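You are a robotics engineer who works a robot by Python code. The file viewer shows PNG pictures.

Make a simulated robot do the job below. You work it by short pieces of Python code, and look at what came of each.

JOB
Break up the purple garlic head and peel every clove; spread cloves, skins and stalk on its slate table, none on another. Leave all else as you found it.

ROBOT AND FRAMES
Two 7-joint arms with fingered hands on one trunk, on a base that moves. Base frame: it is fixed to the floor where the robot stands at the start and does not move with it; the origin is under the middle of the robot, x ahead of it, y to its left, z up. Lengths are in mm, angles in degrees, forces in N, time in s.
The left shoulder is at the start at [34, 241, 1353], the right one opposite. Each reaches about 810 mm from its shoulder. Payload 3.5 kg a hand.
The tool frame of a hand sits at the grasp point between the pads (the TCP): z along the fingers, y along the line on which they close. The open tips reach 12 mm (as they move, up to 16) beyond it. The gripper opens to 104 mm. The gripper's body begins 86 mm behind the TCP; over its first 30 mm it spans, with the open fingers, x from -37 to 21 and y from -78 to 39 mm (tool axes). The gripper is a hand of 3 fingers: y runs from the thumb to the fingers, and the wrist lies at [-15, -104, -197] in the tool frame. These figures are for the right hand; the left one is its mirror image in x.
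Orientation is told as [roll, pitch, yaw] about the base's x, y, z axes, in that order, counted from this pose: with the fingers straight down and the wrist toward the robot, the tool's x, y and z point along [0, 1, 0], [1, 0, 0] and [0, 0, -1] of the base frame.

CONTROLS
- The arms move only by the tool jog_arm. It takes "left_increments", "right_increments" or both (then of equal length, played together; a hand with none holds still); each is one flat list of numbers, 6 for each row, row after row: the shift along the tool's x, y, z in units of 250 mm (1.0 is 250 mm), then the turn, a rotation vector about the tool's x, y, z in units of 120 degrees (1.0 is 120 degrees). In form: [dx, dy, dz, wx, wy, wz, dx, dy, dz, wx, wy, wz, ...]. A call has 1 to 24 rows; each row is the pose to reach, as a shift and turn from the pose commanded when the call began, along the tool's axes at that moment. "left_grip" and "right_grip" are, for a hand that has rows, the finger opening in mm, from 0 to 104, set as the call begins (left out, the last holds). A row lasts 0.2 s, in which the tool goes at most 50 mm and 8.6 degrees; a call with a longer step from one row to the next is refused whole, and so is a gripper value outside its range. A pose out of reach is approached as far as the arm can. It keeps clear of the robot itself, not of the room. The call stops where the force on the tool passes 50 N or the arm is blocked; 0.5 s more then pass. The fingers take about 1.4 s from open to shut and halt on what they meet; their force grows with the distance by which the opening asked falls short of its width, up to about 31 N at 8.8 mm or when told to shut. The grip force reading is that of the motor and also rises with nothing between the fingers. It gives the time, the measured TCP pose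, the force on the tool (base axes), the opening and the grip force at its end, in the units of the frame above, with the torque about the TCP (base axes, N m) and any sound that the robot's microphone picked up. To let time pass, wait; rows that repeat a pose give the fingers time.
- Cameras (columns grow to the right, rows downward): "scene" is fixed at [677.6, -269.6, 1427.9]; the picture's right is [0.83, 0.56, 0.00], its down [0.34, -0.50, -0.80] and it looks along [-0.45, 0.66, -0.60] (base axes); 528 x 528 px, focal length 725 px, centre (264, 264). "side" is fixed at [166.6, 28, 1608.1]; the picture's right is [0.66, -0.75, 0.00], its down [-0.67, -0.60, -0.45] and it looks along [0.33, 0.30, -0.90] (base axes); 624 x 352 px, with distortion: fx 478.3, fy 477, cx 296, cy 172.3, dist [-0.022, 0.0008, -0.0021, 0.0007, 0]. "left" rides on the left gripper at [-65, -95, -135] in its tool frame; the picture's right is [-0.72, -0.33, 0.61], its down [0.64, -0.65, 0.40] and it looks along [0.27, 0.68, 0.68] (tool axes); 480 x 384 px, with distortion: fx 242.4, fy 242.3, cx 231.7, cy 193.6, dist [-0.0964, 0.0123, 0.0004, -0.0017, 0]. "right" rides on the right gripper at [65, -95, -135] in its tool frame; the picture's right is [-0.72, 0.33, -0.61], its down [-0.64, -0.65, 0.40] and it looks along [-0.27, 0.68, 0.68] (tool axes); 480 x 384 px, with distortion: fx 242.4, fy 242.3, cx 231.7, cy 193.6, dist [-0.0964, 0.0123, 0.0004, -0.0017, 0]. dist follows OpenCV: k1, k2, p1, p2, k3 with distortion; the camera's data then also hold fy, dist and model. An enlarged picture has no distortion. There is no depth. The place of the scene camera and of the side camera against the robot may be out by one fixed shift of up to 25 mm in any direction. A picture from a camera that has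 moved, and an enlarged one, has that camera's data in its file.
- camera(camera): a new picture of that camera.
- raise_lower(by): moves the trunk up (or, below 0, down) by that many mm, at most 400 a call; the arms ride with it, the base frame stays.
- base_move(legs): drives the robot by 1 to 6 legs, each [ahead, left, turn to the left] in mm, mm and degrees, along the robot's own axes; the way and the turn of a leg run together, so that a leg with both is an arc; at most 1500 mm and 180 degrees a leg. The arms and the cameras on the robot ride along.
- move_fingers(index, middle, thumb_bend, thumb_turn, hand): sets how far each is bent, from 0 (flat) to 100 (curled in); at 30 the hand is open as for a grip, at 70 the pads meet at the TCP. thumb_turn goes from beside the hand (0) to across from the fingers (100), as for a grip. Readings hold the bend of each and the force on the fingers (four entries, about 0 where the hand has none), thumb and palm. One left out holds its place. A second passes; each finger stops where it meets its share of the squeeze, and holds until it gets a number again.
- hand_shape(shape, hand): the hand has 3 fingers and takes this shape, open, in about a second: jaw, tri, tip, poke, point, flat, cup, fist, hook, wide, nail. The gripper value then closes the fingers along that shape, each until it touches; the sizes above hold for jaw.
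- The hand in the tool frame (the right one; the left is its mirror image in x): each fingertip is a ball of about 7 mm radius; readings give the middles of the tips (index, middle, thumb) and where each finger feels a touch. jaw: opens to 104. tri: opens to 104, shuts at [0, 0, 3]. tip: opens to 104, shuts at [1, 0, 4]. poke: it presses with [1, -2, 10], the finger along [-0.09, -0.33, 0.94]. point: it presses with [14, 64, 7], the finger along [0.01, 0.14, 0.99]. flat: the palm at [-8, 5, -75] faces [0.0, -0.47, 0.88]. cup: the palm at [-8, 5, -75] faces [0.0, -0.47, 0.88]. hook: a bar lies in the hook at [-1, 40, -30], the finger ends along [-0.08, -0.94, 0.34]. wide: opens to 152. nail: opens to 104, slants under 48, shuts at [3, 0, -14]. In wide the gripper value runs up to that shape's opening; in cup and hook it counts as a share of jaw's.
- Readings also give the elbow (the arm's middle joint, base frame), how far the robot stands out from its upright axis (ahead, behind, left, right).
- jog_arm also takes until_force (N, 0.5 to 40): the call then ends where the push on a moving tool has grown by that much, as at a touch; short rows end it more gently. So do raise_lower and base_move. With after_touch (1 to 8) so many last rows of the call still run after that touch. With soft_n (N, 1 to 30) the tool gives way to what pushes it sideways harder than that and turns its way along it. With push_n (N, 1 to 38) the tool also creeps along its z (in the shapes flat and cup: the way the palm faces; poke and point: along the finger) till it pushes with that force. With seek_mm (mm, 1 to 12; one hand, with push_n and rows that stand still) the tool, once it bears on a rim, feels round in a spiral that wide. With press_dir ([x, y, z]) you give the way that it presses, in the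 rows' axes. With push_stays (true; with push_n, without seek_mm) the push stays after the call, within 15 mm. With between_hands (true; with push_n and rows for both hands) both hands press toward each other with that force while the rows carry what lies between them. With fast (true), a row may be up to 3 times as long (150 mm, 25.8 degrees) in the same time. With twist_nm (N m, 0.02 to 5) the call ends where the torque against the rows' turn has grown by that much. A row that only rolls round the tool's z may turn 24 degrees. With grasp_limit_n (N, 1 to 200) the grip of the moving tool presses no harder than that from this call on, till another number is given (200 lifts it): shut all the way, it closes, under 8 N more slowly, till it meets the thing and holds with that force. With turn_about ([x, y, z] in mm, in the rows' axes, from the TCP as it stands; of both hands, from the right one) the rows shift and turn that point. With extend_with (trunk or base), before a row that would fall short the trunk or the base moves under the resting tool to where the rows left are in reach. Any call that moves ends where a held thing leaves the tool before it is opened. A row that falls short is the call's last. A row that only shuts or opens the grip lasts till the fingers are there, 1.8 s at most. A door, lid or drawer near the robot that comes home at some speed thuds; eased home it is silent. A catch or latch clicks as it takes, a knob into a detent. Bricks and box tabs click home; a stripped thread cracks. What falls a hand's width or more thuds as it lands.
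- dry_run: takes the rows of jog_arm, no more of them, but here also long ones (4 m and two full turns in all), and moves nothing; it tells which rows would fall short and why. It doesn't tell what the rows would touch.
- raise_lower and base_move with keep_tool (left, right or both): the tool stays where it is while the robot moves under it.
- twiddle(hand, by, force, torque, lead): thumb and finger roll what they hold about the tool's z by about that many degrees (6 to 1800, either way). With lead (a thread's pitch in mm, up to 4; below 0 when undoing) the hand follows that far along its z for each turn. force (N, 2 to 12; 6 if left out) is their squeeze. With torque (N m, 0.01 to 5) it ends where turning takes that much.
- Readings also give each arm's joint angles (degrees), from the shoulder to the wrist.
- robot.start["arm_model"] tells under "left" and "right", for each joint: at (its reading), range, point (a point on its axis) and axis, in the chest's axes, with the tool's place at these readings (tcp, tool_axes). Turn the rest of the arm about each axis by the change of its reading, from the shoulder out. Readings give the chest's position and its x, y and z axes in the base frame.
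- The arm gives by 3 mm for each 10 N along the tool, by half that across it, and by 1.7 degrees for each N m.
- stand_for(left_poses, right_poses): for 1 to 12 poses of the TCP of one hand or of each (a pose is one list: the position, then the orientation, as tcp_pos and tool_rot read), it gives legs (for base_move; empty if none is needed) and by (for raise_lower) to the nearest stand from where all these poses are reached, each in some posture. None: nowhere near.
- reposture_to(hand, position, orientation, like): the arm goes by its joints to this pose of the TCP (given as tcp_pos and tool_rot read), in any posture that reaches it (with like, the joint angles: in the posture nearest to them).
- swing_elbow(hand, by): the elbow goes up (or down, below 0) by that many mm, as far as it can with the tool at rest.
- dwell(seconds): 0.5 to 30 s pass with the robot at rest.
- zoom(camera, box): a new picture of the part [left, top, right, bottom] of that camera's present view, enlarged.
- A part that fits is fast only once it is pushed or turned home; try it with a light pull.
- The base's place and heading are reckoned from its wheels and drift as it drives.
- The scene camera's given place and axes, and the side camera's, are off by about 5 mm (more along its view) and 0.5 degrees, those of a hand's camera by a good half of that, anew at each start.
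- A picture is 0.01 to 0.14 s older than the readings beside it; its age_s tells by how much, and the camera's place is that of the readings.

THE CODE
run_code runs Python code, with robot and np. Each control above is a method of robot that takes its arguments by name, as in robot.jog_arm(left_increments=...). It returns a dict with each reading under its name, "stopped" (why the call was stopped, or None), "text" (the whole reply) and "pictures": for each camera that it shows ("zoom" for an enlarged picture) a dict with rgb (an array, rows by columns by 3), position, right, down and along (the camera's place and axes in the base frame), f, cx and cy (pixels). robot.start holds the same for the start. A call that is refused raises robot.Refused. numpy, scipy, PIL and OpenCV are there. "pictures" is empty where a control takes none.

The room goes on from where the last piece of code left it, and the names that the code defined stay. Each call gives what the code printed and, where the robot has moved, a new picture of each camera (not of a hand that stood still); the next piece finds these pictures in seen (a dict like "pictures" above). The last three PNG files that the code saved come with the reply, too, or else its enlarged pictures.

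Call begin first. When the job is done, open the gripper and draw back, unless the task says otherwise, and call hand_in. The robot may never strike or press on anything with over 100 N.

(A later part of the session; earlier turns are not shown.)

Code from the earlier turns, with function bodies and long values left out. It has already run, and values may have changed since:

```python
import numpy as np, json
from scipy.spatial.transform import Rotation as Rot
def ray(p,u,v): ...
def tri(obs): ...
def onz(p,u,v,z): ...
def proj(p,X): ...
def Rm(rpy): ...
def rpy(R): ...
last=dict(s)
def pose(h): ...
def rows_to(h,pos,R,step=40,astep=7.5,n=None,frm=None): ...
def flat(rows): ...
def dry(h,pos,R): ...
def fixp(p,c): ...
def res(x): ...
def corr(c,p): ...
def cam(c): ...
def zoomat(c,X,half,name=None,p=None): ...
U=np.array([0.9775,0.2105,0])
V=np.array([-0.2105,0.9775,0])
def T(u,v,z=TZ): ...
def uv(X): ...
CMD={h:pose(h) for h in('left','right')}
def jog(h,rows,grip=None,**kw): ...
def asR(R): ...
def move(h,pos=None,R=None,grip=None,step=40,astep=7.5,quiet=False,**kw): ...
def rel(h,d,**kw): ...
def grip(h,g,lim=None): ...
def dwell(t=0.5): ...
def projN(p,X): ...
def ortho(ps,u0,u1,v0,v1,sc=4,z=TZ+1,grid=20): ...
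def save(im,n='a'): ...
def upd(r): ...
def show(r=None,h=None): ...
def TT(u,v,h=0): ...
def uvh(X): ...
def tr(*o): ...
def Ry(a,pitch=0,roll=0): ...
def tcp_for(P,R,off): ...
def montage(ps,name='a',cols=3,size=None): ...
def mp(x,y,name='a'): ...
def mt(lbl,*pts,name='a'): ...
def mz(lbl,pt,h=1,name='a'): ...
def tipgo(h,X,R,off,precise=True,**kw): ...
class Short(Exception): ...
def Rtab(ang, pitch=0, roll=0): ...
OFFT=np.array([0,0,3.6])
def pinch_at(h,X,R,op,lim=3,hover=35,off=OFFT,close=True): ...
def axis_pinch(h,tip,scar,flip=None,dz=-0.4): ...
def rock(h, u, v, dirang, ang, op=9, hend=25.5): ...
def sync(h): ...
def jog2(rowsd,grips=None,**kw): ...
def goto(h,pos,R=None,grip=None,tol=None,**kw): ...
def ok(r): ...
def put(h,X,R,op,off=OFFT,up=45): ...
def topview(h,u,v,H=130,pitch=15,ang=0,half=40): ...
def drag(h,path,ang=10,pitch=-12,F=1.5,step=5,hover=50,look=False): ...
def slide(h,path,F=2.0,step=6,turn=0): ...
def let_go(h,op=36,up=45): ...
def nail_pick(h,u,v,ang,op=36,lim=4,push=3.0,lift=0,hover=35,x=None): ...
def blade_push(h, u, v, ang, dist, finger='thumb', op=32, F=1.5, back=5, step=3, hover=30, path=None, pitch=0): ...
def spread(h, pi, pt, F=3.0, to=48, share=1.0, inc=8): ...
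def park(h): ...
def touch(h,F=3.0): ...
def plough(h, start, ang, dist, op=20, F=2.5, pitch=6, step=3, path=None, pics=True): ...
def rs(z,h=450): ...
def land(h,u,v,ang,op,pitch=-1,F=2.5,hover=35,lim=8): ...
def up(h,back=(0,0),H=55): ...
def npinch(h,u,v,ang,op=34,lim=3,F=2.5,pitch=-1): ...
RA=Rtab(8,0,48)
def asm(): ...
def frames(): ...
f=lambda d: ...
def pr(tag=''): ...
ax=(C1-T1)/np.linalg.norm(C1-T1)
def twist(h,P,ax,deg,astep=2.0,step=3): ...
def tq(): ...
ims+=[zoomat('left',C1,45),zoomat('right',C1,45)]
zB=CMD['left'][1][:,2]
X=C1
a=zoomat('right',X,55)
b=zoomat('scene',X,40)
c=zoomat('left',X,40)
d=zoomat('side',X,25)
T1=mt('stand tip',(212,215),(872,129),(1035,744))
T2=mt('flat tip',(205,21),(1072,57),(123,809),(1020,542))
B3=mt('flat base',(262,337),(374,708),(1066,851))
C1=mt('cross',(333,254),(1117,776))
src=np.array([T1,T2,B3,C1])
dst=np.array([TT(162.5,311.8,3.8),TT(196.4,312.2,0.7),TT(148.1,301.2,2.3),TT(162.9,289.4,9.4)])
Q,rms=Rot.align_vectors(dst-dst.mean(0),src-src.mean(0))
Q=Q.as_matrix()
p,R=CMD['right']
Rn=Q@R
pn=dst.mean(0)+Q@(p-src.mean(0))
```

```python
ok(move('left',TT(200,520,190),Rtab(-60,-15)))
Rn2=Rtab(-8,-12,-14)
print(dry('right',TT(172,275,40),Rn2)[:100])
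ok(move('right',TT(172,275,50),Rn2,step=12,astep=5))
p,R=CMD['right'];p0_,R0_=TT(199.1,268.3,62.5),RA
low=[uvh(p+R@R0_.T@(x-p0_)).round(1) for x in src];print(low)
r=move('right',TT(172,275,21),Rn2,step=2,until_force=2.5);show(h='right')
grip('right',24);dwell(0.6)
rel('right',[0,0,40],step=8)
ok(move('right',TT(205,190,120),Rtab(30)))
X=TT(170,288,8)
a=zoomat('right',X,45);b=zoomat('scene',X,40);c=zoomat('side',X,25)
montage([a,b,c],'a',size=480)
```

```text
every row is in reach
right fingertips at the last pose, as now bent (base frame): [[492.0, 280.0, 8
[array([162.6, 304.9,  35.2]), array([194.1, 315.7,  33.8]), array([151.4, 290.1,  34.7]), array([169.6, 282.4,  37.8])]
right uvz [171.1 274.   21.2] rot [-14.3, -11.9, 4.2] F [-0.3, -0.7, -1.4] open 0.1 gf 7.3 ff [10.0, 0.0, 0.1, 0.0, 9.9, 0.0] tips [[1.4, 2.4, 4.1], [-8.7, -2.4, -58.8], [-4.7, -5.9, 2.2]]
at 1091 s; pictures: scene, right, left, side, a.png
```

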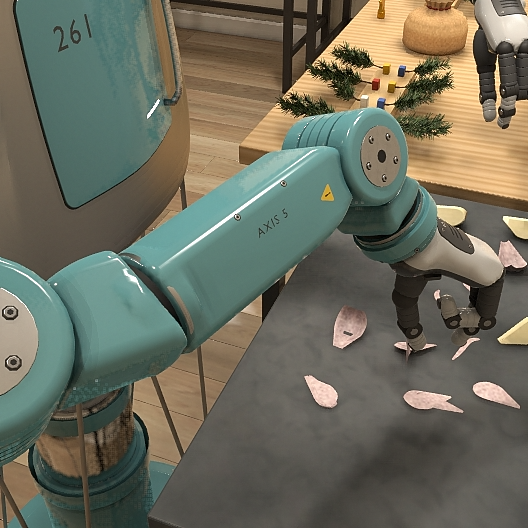

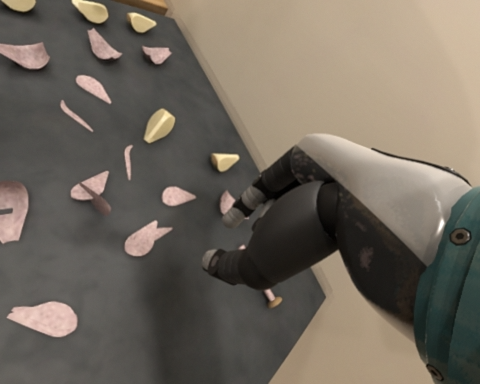

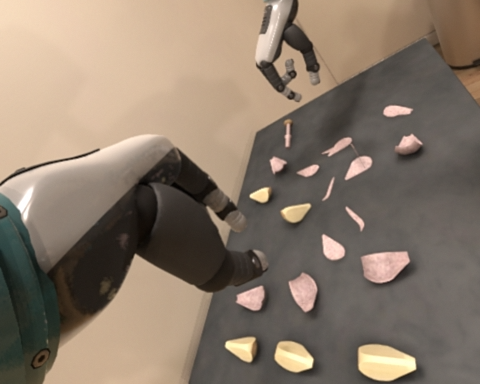

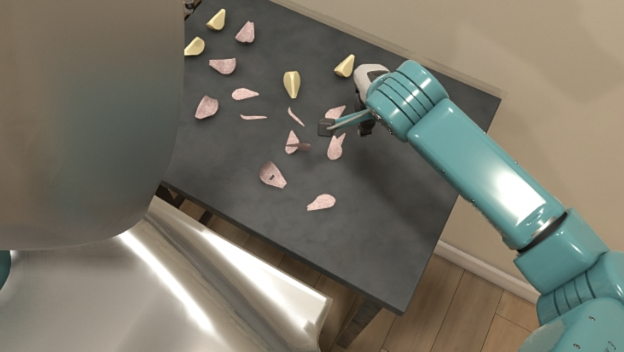

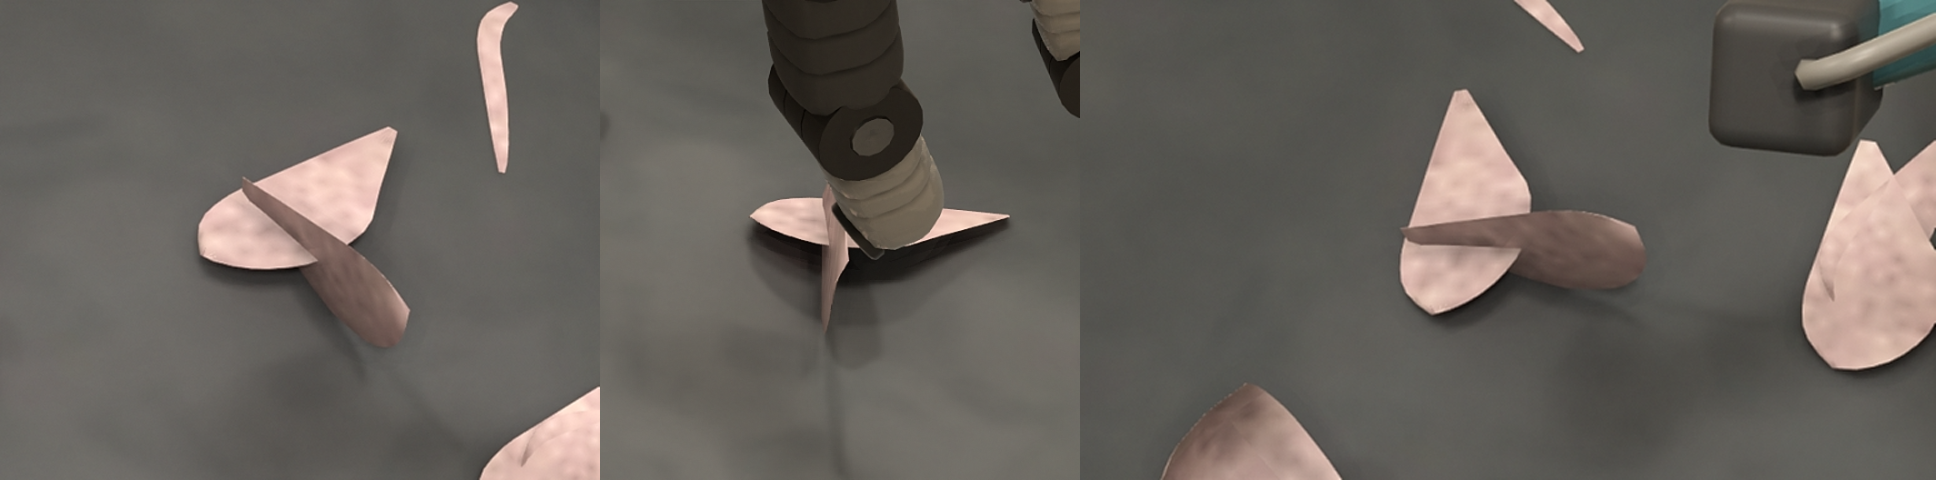

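```python
T1=mt('stand tip',(245,178),(829,186),(1402,229))
B1=mt('stand base top',(409,311),(848,260),(1636,228))
T2=mt('flat tip',(393,129),(1009,216),(1460,91))
B3=mt('flat base',(201,254),(751,216),(1433,314))
C1=mt('cross',(318,261),(830,244),(1520,248))
K1=mt('flat corner',(373,218),(1528,184))
t=uv(T1);bb=uv(B1);dd=(t-bb)/np.linalg.norm(t-bb);angS=np.degrees(np.arctan2(dd[1],dd[0]));print(angS)
pp=uv(C1)-dd*14;RA=Rtab(angS-90,0,38)
P_=tcp_for(TT(*pp,15.5),RA,OFFT)
ok(move('right',P_+[0,0,60],RA,grip=28))
pinch_at('right',TT(*pp,15.5),RA,28,lim=4,close=False)
upd(robot.hand_shape(shape='poke',hand='left'));show(h='left')
a=zoomat('right',TT(*pp,12),55);b=zoomat('side',TT(*pp,12),25);c=zoomat('left',TT(*pp,12),35)
montage([a,b,c],'a',size=460)
```

```text
stand tip [164.2 306.5   2.9] [0.6, 0.3, 0.6]
stand base top [174.4 262.9  26.1] [0.4, 0.3, 0.3]
flat tip [197.2 312.8   0.9] [0.7, 0.3, 0.5]
flat base [151.9 292.8   2.4] [0.7, 0.5, 0.5]
cross [168.5 283.3   9.6] [0.8, 0.3, 0.6]
flat corner [183.9 291.    3.8] [0.0, 0.0]
103.05659567736716
right uvz [171.6 266.5  18.6] rot [38.2, -0.3, 25.1] F [-0.5, 0.2, -0.2] open 27.5 gf 0.1 ff [0.1, 0.0, 0.0, 0.0, 0.0, 0.0] tips [[-0.1, 20.4, 3.3], [-9.5, -2.4, -47.3], [1.1, -22.5, 3.4]]
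left uvz [199.3 518.2 190.4] rot [0.0, -14.9, -47.9] F [-0.5, 0.2, 0.5] open 0.1 gf 0.0 ff [0.1, 0.0, 0.0, 0.0, 0.0, 0.0] tips [[-1.6, 7.0, 5.4], [9.2, -2.9, -45.3], [-10.7, 0.9, -37.2]]
at 1096 s; pictures: scene, right, left, side, a.png
```

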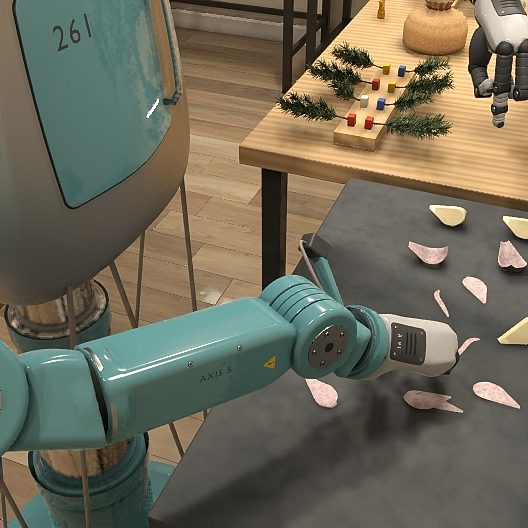

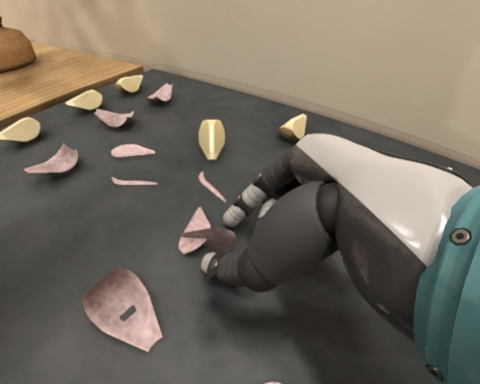

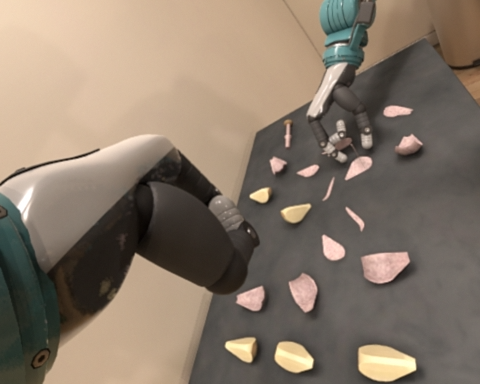

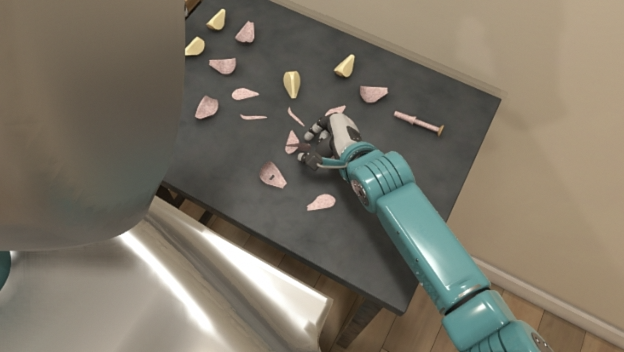

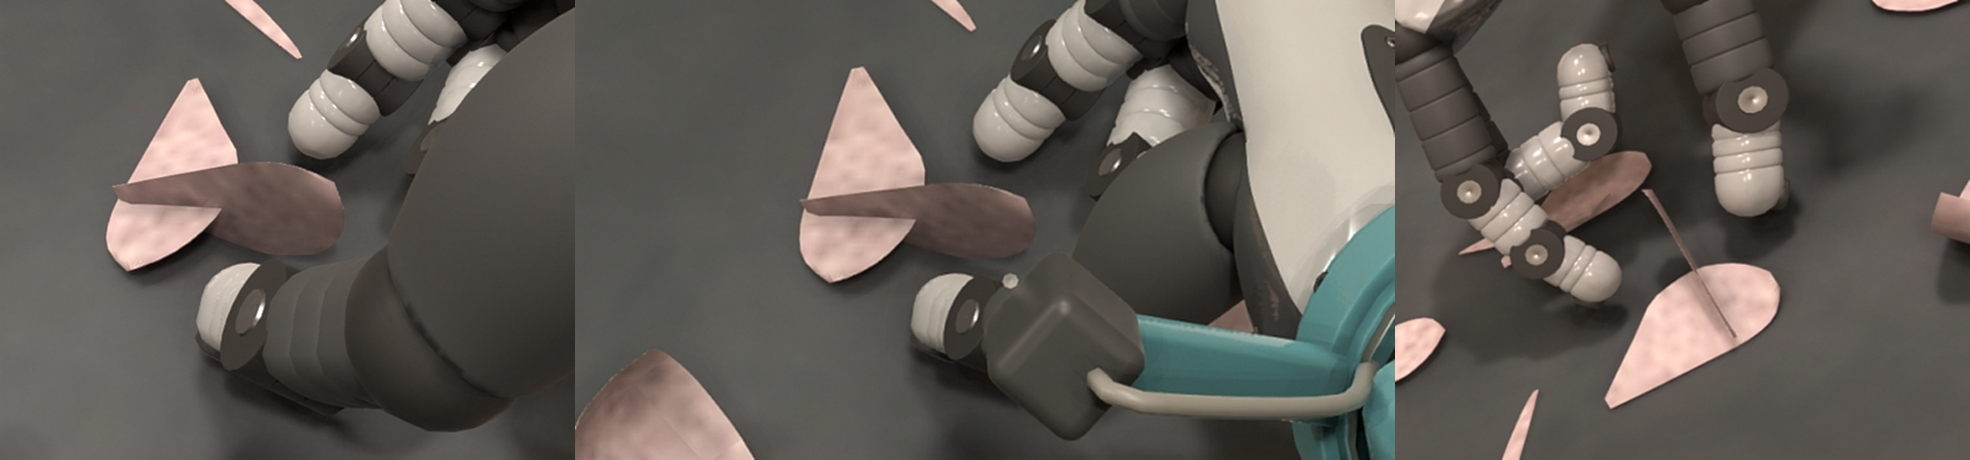

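```python
grip('right',0,10);dwell(1.0);show(h='right');show(h='left')
a=zoomat('right',TT(*pp,12),55);b=zoomat('side',TT(*pp,12),25);c=zoomat('left',TT(*pp,12),35)
nF=np.cross(T2-B3,C1-B3);nF/=np.linalg.norm(nF);nF*=np.sign(nF[2])
e1=C1-T1;e1-=nF*(e1@nF);e1/=np.linalg.norm(e1);xs=np.cross(nF,e1)
print(f(nF),f(e1),f(xs))
PC=C1-e1*7.5+xs*9.5;print(uvh(PC))
RB=Rtab(angS-180,-30)
offP=np.array([-1.5,5,5.])
print(dry('left',tcp_for(PC+nF*7.5+[0,0,25],RB,offP),RB))
montage([a,b,c],'a',size=460)
```

```text
right uvz [171.7 266.3  18.6] rot [38.2, -0.3, 25.1] F [-0.1, -0.7, 0.3] open 0.2 gf 10.2 ff [9.1, 0.1, 0.0, 0.0, 9.2, 0.0] tips [[2.3, 2.4, 3.9], [-9.4, -3.2, -57.1], [-0.4, -8.2, 3.7]]
left uvz [199.4 518.2 190.4] rot [0.0, -14.9, -47.9] F [0.1, 0.0, -0.4] open 0.1 gf 0.1 ff [0.0, 0.1, 0.0, 0.1, 0.0, 0.0] tips [[-1.4, 1.1, 3.4], [9.4, -2.8, -46.4], [-6.0, -4.0, -40.6]]
[-0.15  0.41  0.9 ] [ 0.15 -0.89  0.44] [0.98 0.2  0.07]
[176.62 291.89   7.02]
every row is in reach
left fingertips at the last pose, as now bent (base frame): [[488.0, 306.0, 899.0], [486.0, 336.0, 940.0], [474.0, 327.0, 935.0]]
at 1099 s; pictures: scene, right, side, a.png
```

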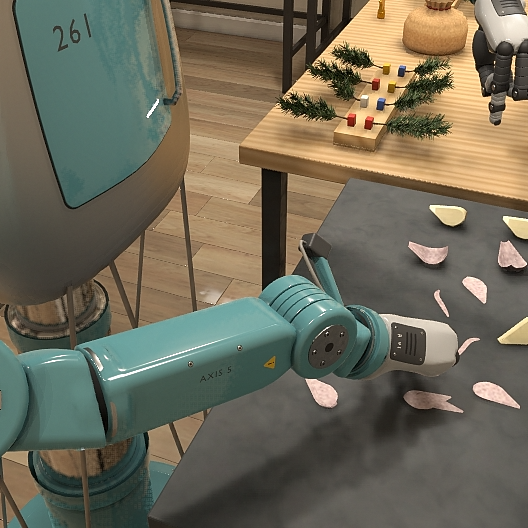

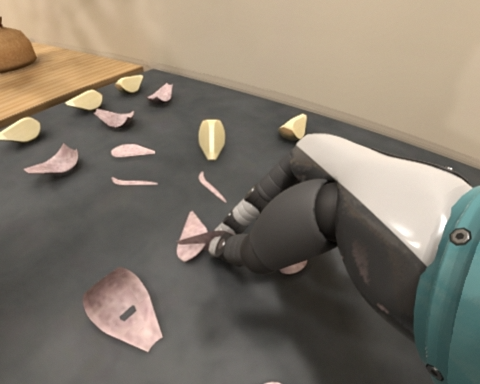

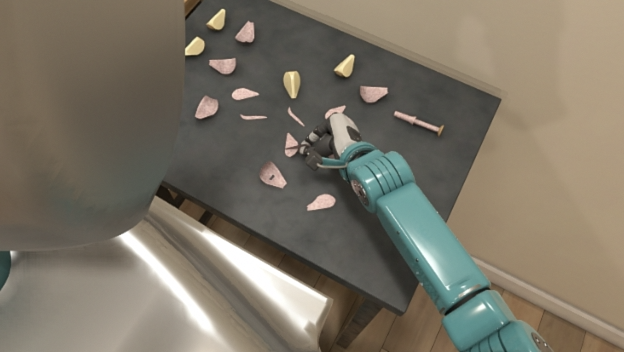

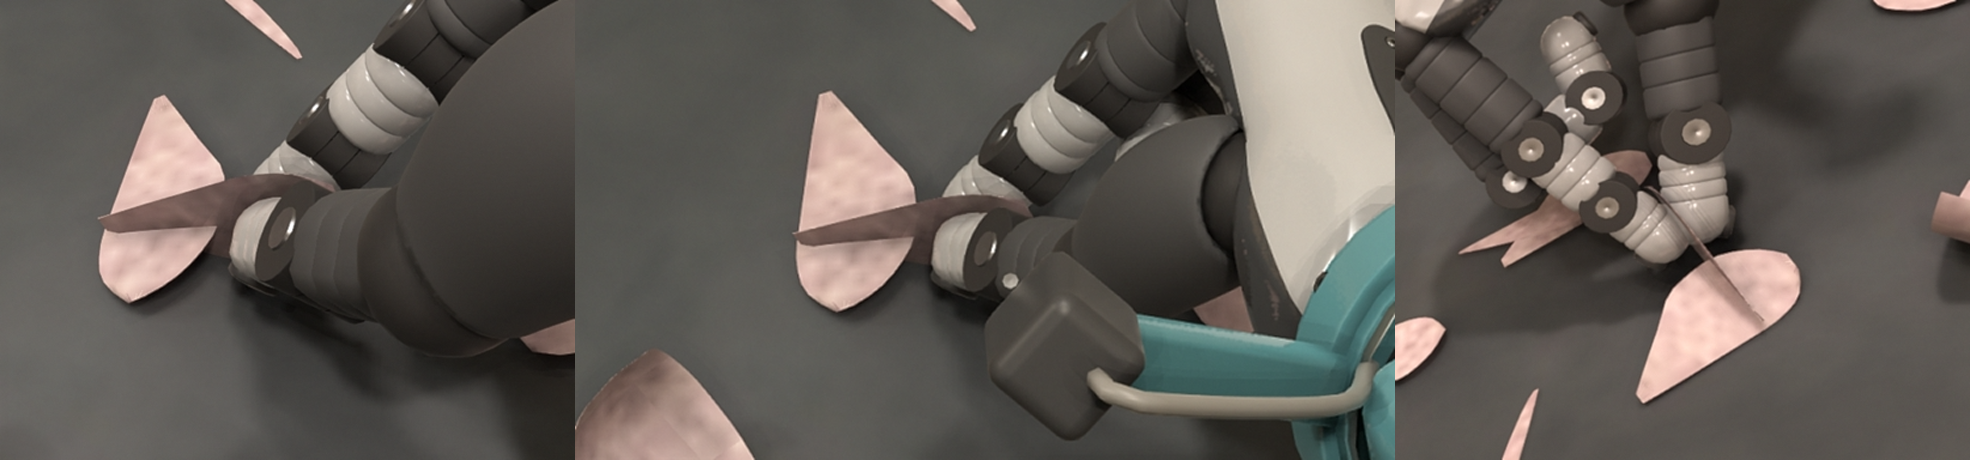

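```python
T1=mt('stand tip',(99,218),(794,234),(1761,323))
T2=mt('flat tip',(160,97),(826,93),(1640,398))
B3=mt('flat base',(129,302),(837,311),(1796,258))
C1=mt('cross',(216,226),(915,233),(1712,259))
K1=mt('flat corner',(221,166),(906,169),(1667,298))
nF=np.cross(T2-B3,(C1+K1)/2-B3);nF/=np.linalg.norm(nF);nF*=np.sign(nF[2])
e1=C1-T1;e1-=nF*(e1@nF);e1/=np.linalg.norm(e1);xs=np.cross(nF,e1)
print(f(nF),f(e1),f(xs))
PC=C1-e1*7+xs*9.5;print(uvh(PC))
yawB=np.degrees(np.arctan2(e1@V,e1@U));RB=Rtab(yawB,-30)
offP=np.array([-1.4,1.1,3.4]);fd=RB@np.array([0.09,-0.33,0.94]);print('finger dir',f(fd))
G=PC+nF*7.5
ok(move('left',tcp_for(G-fd*70,RB,offP),RB,step=25,astep=6))
goto('left',tcp_for(G-fd*15,RB,offP),RB,step=10)
a=zoomat('right',PC,55);b=zoomat('side',PC,25)
r=move('left',tcp_for(G+fd*3,RB,offP),RB,step=1.2,until_force=2.5,quiet=True);show(h='left');show(h='right');print(r['stopped'],last['left_elbow'])
c=zoomat('right',PC,55);d=zoomat('left',PC,55)
montage([a,b,c,d],'a',cols=2,size=520)
```

```text
stand tip [156.4 303.8   4. ] [0.8, 0.5, 0.8]
flat tip [187.8 314.5   2.7] [0.9, 0.7, 0.9]
flat base [145.3 287.2   5.5] [1.0, 0.9, 0.5]
cross [164.1 281.4  10.7] [0.8, 1.1, 1.4]
flat corner [176.  289.5  10.2] [1.1, 1.3, 1.1]
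[-0.16  0.35  0.92] [ 0.3  -0.88  0.38] [0.94 0.33 0.04]
[170.93 290.75   8.39]
finger dir [ 0.14 -0.15 -0.98]
left uvz [169.1 296.1  14.5] rot [0.1, -29.9, -59.4] F [0.1, 0.3, 0.2] open 0.1 gf 0.0 ff [0.3, 0.0, 0.1, 0.0, 0.0, 0.0] tips [[-1.4, 1.1, 3.4], [9.4, -2.8, -46.4], [-6.0, -4.0, -40.6]]
right uvz [171.7 266.3  18.5] rot [38.2, -0.3, 25.1] F [-0.6, 0.2, -0.2] open 0.2 gf 9.9 ff [9.2, 0.0, 0.0, 0.1, 9.2, 0.0] tips [[2.3, 2.4, 3.9], [-8.9, -1.8, -59.1], [-0.1, -8.0, 2.6]]
None [153.5, 550.6, 1097.6]
at 1107 s; pictures: scene, left, side, a.png
```

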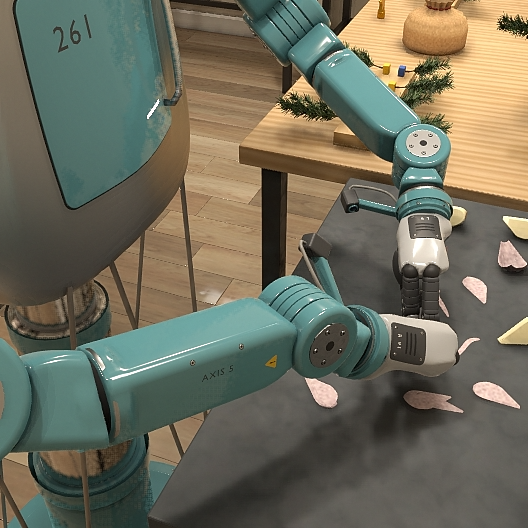

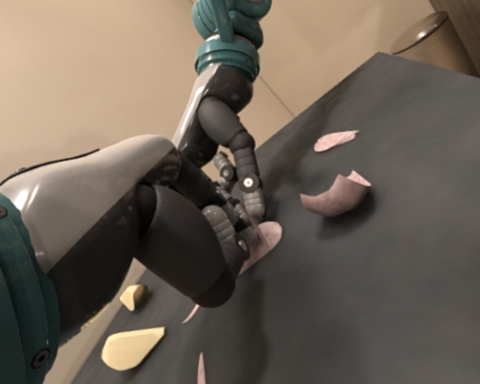

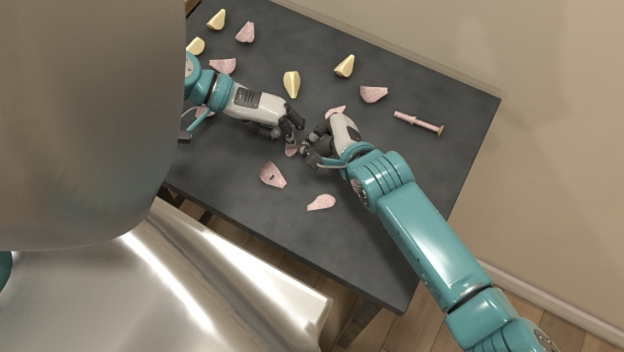

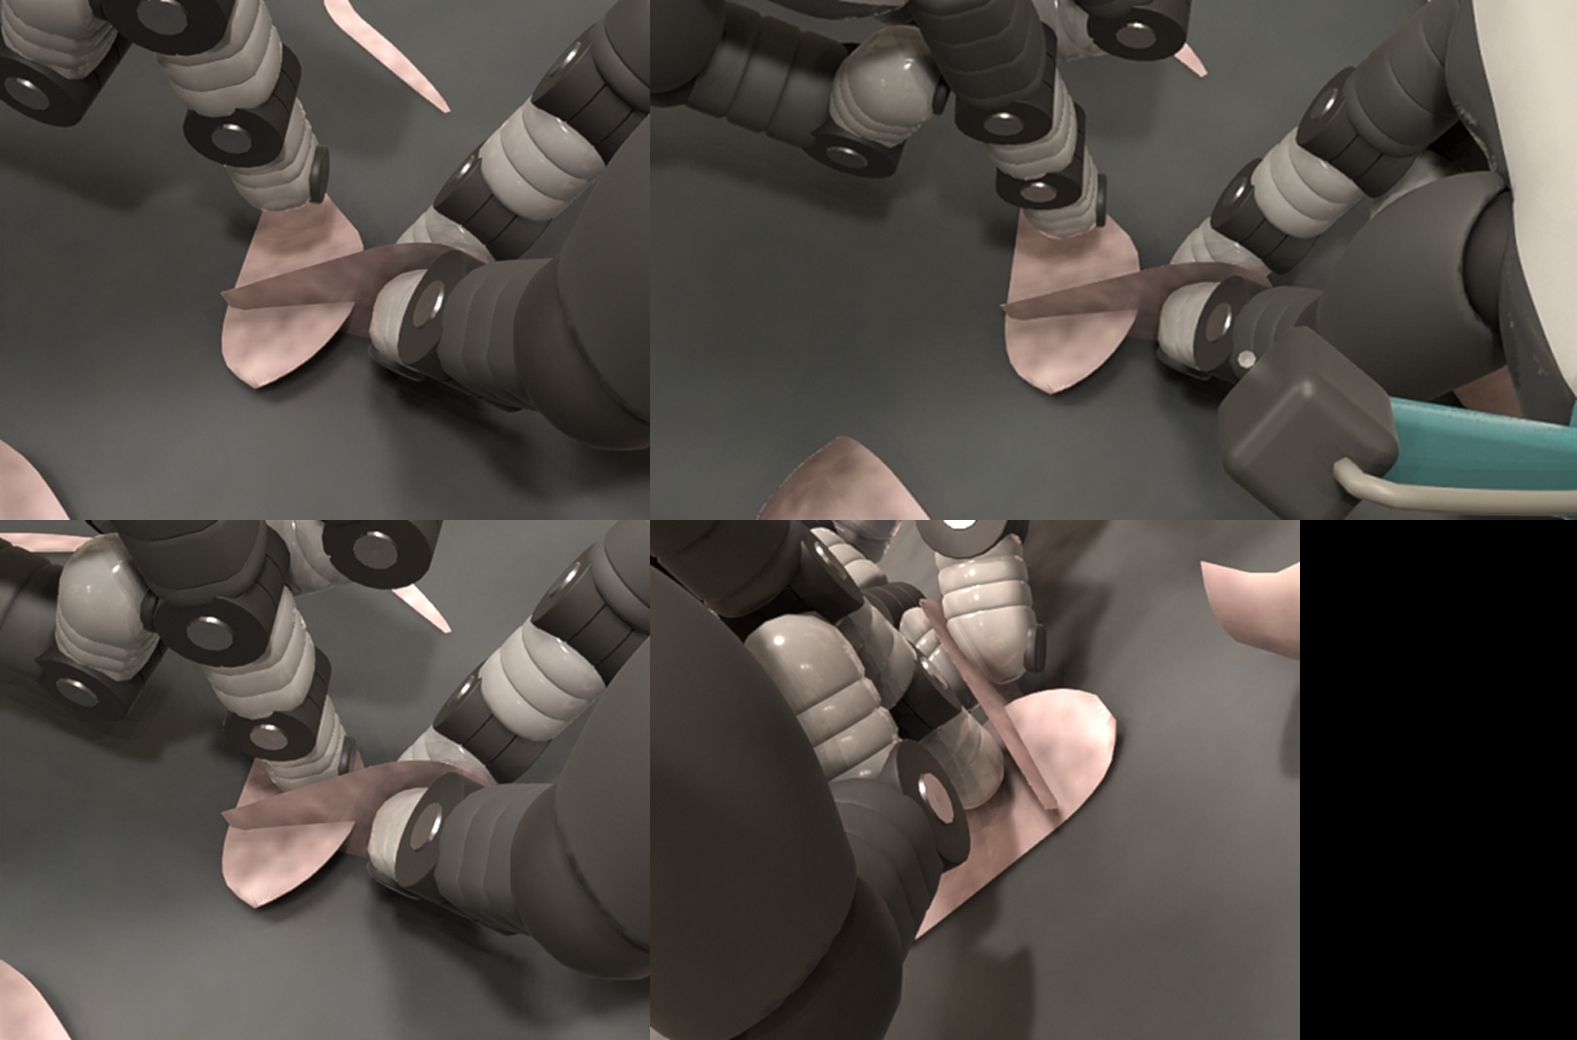

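```python
grip('right',0,25);dwell(0.5)
pd=fd-nF;pd/=np.linalg.norm(pd);print(f(pd))
def press(F,n=6):
    R=CMD['left'][1]
    r=jog('left',[np.zeros(6)]*n,push_n=F,press_dir=[float(x) for x in R.T@pd])
    p,R=pose('left');tip=p+R@np.array(last['left_fingertips'][0]) if 'left_fingertips' in last else p
    print(F,'tcp',uvh(p).round(1),'F',last['left_wrist_force'],'R',last['right_wrist_force'],'ff',last['left_finger forces'][0],r['stopped'])
print([k for k in last if 'left' in k])
ims=[]
for F in (6,13,20):
    press(F);show(h='left');ims.append(zoomat('right',PC,45))
ims.append(zoomat('left',PC,50))
montage(ims,'a',cols=2,size=520)
```

```text
[ 0.15 -0.25 -0.96]
['left_tcp_pos', 'left_tool_rot', 'left_wrist_force', 'left_ft_torque', 'left_opening', 'left_grip_force', 'left_shape', 'left_bend', 'left_finger forces', 'left_fingertips', 'left_joint angles', 'left_elbow', 'trunk travel left (down, up)', "left joints allow a turn about the tool's z of", 'left_mean force', 'left_touch', 'stopped in row 3 (left hand)', 'stopped in row 7 (left hand)', 'left hand out of reach, approached as far as the arm can', 'stopped in row 4 (left hand)', 'stopped in row 11 (left hand)', 'stopped in row 8 (left hand)', 'stopped in row 1 (left hand)', 'stopped in row 6 (left hand)', 'stopped in row 10 (left hand)']
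6 tcp [169.7 296.1  14.2] F [-2.8, 2.2, 5.9] R [1.4, -0.1, -0.3] ff 6.9 None
left uvz [169.7 296.1  14.2] rot [0.3, -30.0, -59.5] F [-2.8, 2.2, 5.9] open 0.1 gf 0.0 ff [6.9, 0.0, 0.0, 0.1, 0.0, 0.0] tips [[-1.7, -0.5, 2.3], [9.4, -2.8, -46.4], [-6.0, -4.0, -40.6]]
13 tcp [169.9 296.   14.1] F [-5.7, 3.0, 14.6] R [2.6, -1.1, 0.6] ff 15.1 None
left uvz [169.9 296.   14.1] rot [0.1, -30.4, -59.5] F [-5.7, 3.0, 14.6] open 0.1 gf 0.1 ff [15.1, 0.0, 0.0, 0.0, 0.0, 0.1] tips [[-1.7, -0.5, 2.3], [9.4, -2.8, -46.4], [-6.0, -4.0, -40.6]]
20 tcp [170.1 295.8  13.7] F [-7.0, 5.4, 18.7] R [4.0, -1.5, 0.1] ff 21.0 None
left uvz [170.1 295.8  13.7] rot [0.0, -30.5, -59.5] F [-7.0, 5.4, 18.7] open 0.1 gf 0.0 ff [21.0, 0.0, 0.0, 0.1, 0.0, 0.1] tips [[-1.7, -0.5, 2.3], [9.4, -2.8, -46.4], [-6.0, -4.0, -40.6]]
at 1113 s; pictures: scene, side, a.png
```

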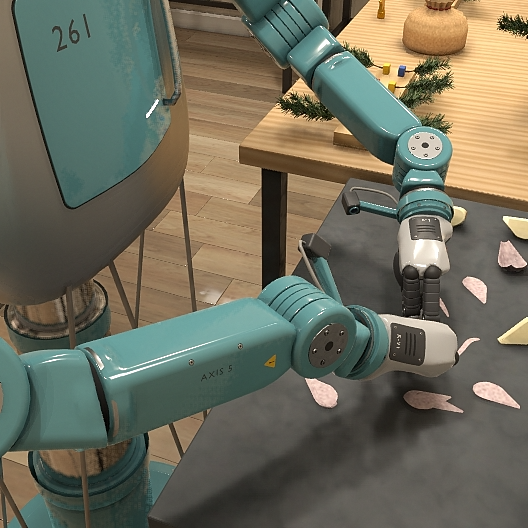

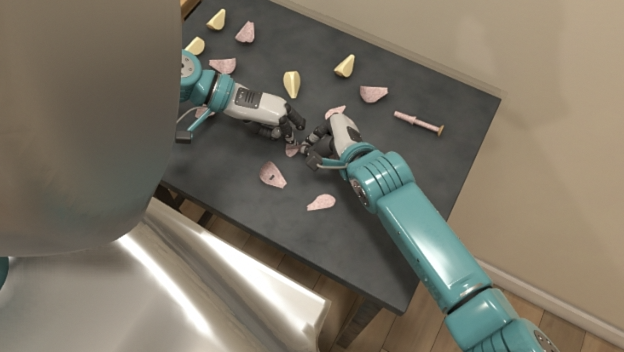

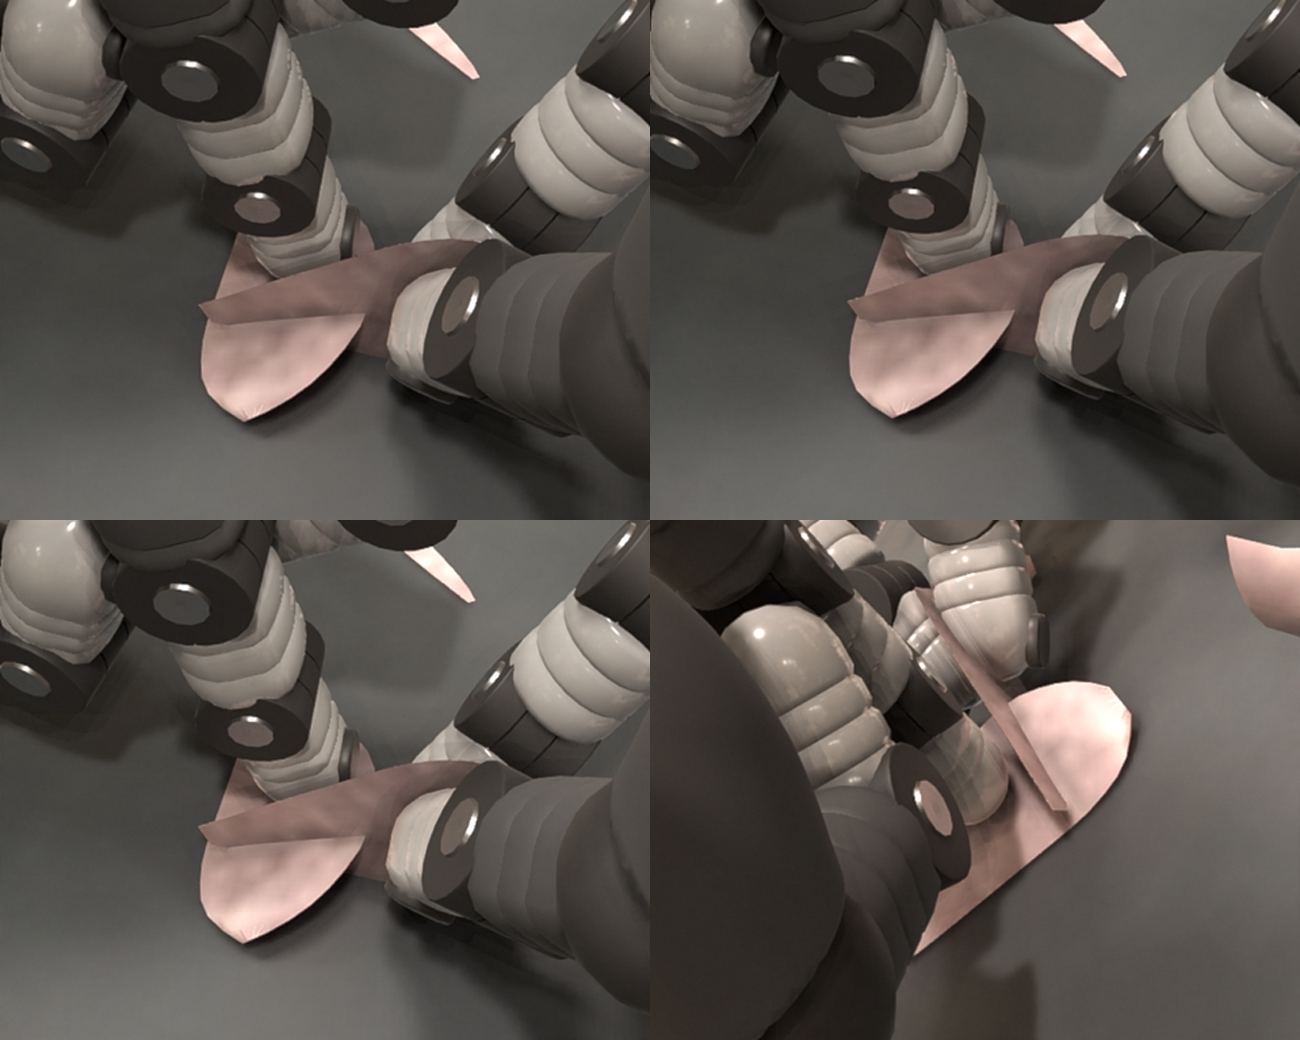

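```python
ims=[]
for F in (29,37):
    press(F);show(h='left');ims.append(zoomat('right',PC,45));ims.append(zoomat('left',PC,50))
montage(ims,'a',cols=2,size=520)
```

```text
29 tcp [170.5 295.5  14.9] F [-10.4, 8.0, 26.0] R [4.7, -2.5, -0.1] ff 29.1 None
left uvz [170.5 295.5  14.9] rot [0.0, -30.7, -59.5] F [-10.4, 8.0, 26.0] open 0.1 gf 0.1 ff [29.1, 0.1, 0.0, 0.1, 0.0, 0.0] tips [[-1.7, -0.5, 2.3], [9.4, -2.8, -46.4], [-6.0, -4.0, -40.6]]
37 tcp [171.9 295.   13.1] F [-13.5, 11.0, 32.3] R [4.7, -1.7, -0.4] ff 36.7 None
left uvz [171.9 295.   13.1] rot [-0.2, -31.0, -59.6] F [-13.5, 11.0, 32.3] open 0.1 gf 0.1 ff [36.7, 0.0, 0.1, 0.1, 0.0, 0.0] tips [[-1.7, -0.5, 2.3], [9.4, -2.8, -46.4], [-6.0, -4.0, -40.6]]
at 1116 s; pictures: scene, side, a.png
```

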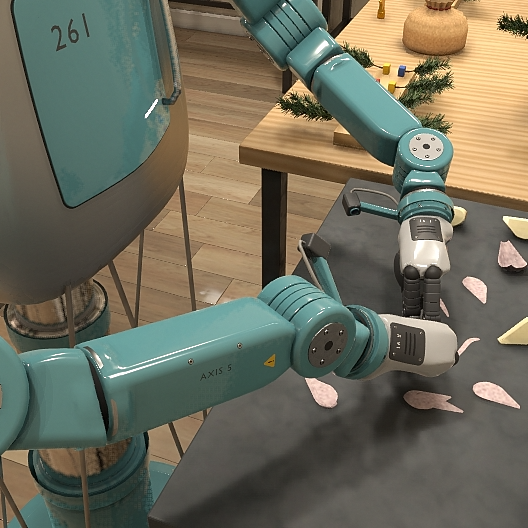

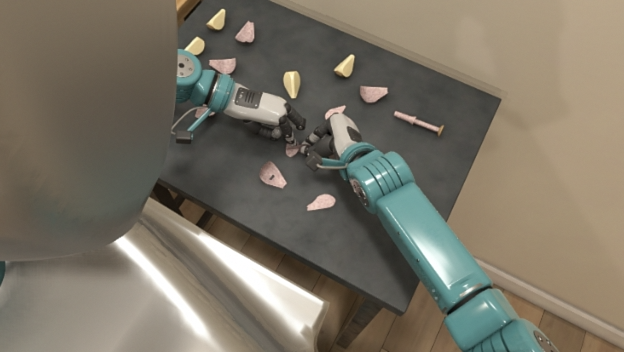

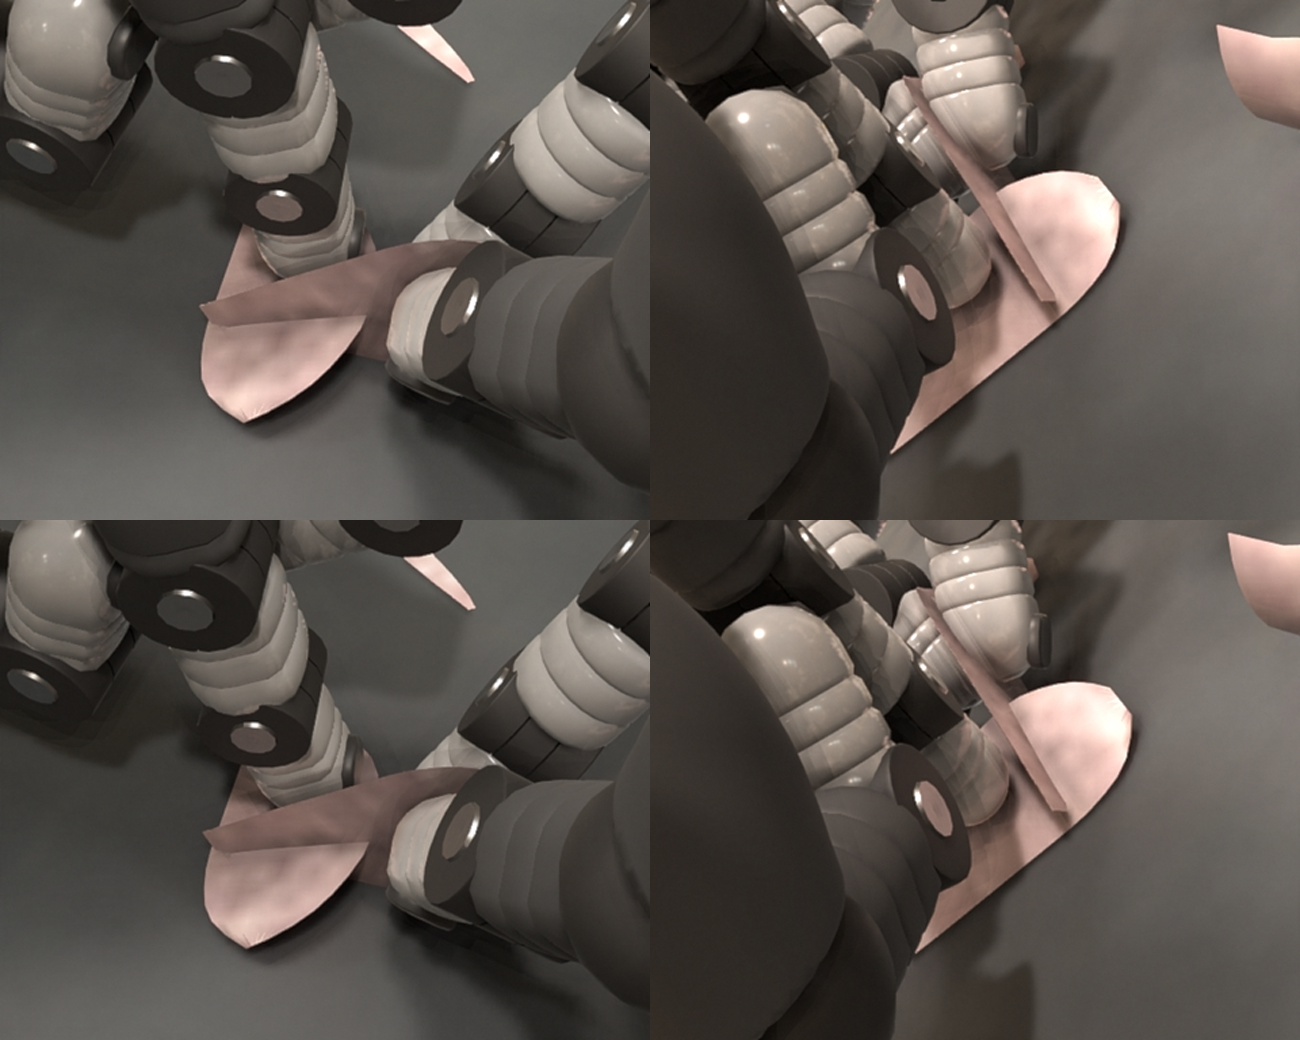

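```python
for F in (20,8,1.5): press(F,n=6)
sync('left')
rel('left',nF*3,step=1.5);rel('left',e1*4.5,step=1.5)
r=rel('left',-nF*5,step=1,until_force=2.5,quiet=True);show(h='left')
pd=-nF*0.55+np.array([0,0,-1.])*0.45;pd/=np.linalg.norm(pd);print(f(pd))
press(8)
p,R=pose('left');bc=p+R@np.array([-1.7,-0.5,2.3]);print('ball rel C1',np.round([(bc-C1)@e1,(bc-C1)@xs,(bc-C1)@nF],1))
a=zoomat('right',PC,45);b=zoomat('left',PC,50);c=zoomat('side',PC,18);d=zoomat('scene',PC,30)
montage([a,b,c,d],'a',cols=2,size=520)
```

```text
20 tcp [170.7 297.4  14.3] F [-9.7, 7.0, 18.0] R [3.2, -2.1, -0.6] ff 20.4 None
8 tcp [170.3 295.3  12.7] F [-1.7, 1.2, 4.8] R [1.6, -2.3, 0.2] ff 5.8 None
1.5 tcp [170.8 294.4  13.8] F [2.2, -4.6, 3.1] R [-2.1, 2.9, 0.2] ff 6.8 None
left uvz [173.  288.3  16.4] rot [0.2, -30.2, -59.4] F [3.0, -3.0, 1.8] open 0.1 gf 0.1 ff [6.3, 0.1, 0.0, 0.0, 0.1, 0.0] tips [[-4.0, -8.1, -0.1], [9.4, -2.8, -46.4], [-6.0, -4.0, -40.6]]
[ 0.09 -0.19 -0.98]
8 tcp [174.1 288.9  15. ] F [2.4, -3.8, 10.5] R [-2.5, 3.0, 0.4] ff 13.3 None
ball rel C1 [-2.1 10.3  2.7]
at 1126 s; pictures: scene, right, left, side, a.png
```

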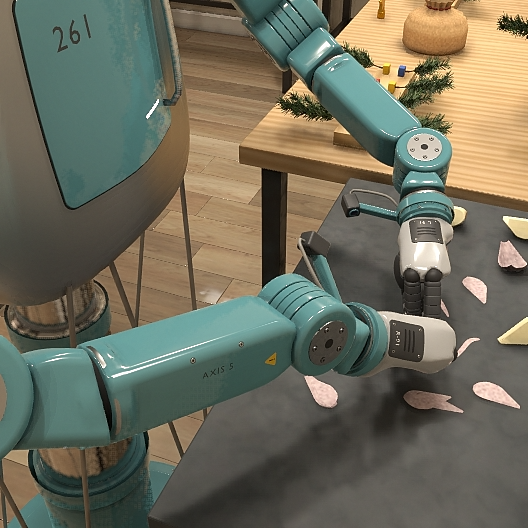

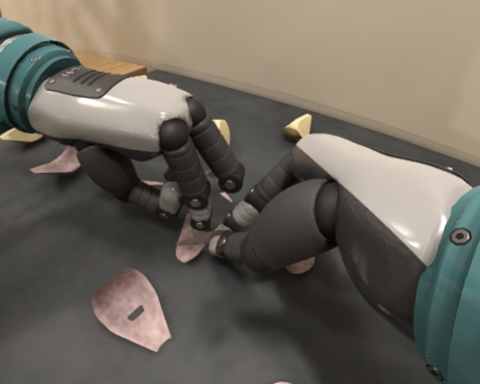

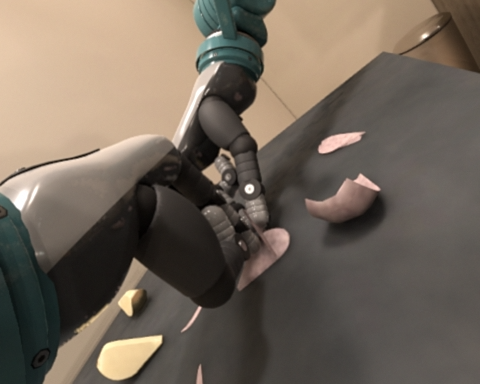

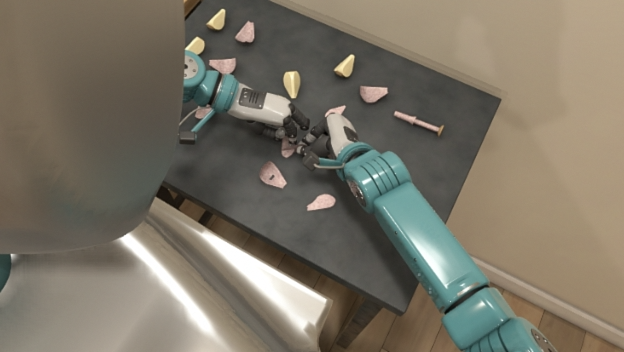

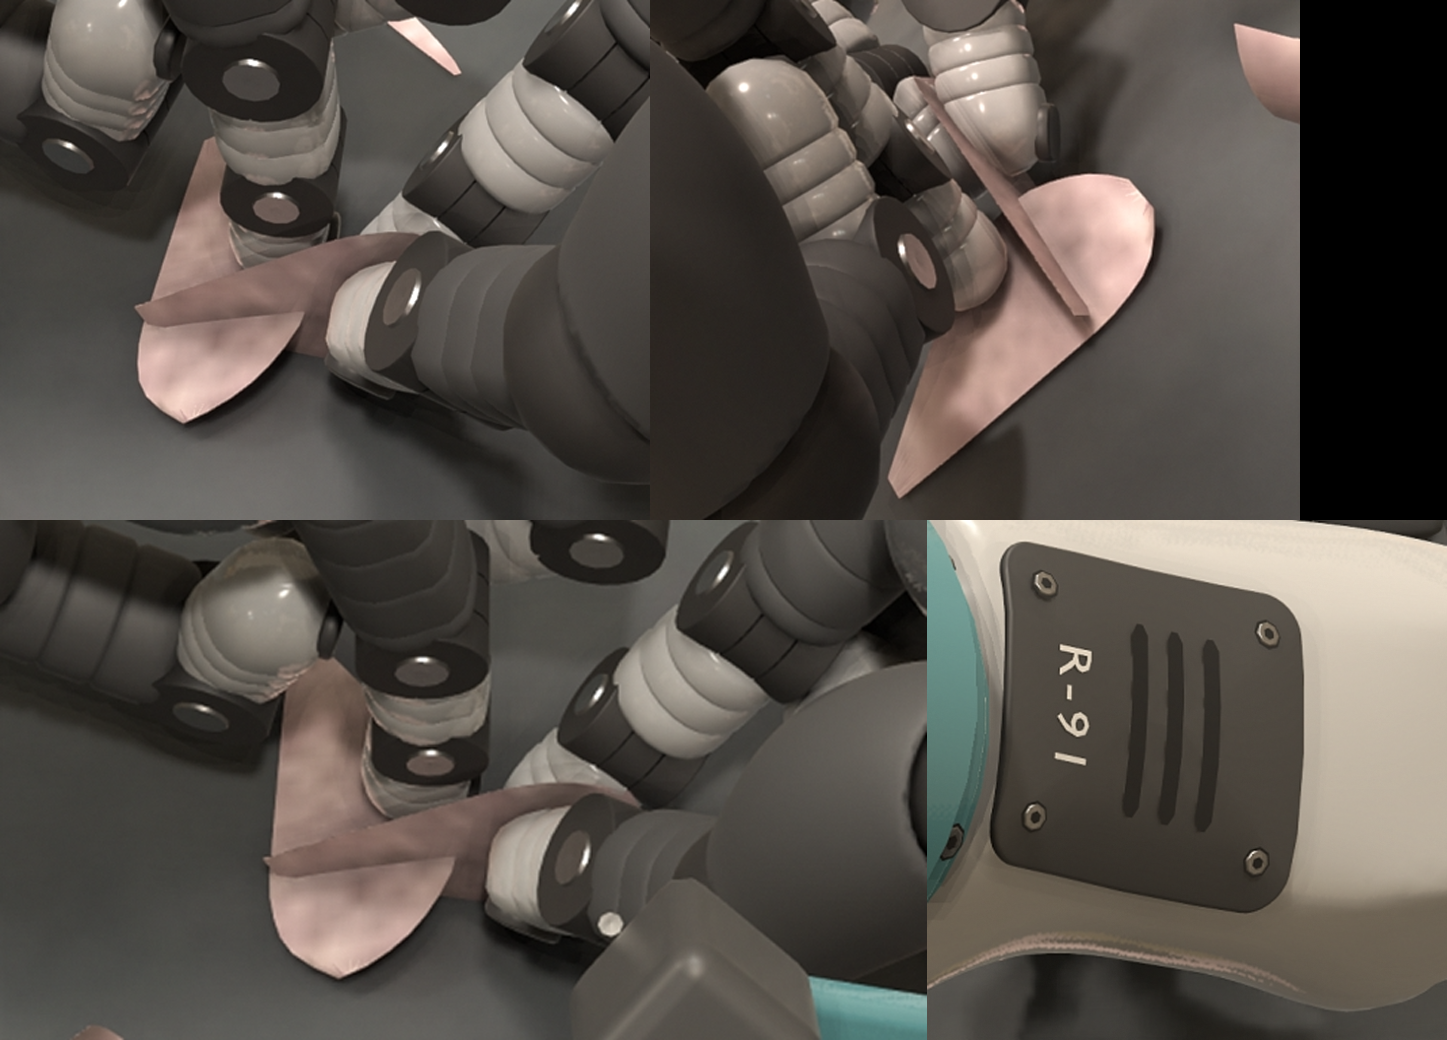

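```python
press(1.5,n=4);sync('left')
rel('left',[0,0,4],step=1.5);rel('left',nF*18+[0,0,12],step=6)
upd(robot.hand_shape(shape='poke',hand='left'));dwell(1.5);show(h='left');show(h='right');print(last['left_bend'],last['left_shape'])
a=zoomat('right',PC,45);b=zoomat('left',PC,50);c=zoomat('side',PC,18)
montage([a,b,c],'a',cols=2,size=520)
```

```text
1.5 tcp [173.8 289.5  15.2] F [3.0, -4.9, 3.1] R [-4.0, 3.1, -1.2] ff 11.4 None
left uvz [170.1 297.9  46.2] rot [0.2, -30.0, -59.5] F [0.0, 0.1, 1.1] open 0.1 gf 0.0 ff [0.0, 0.0, 0.0, 0.1, 0.0, 0.1] tips [[-2.5, -0.8, 2.6], [9.4, -2.8, -46.4], [-6.0, -4.0, -40.6]]
right uvz [169.4 269.8  17.6] rot [38.1, -0.1, 25.2] F [0.0, 0.1, -1.3] open 0.2 gf 25.4 ff [25.2, 0.0, 0.0, 0.0, 25.3, 0.1] tips [[2.2, 0.8, 2.6], [-9.4, -1.4, -59.4], [0.1, -7.1, 3.0]]
[71.0, 93.0, 100.0, 100.0] poke
at 1132 s; pictures: scene, left, side, a.png
```

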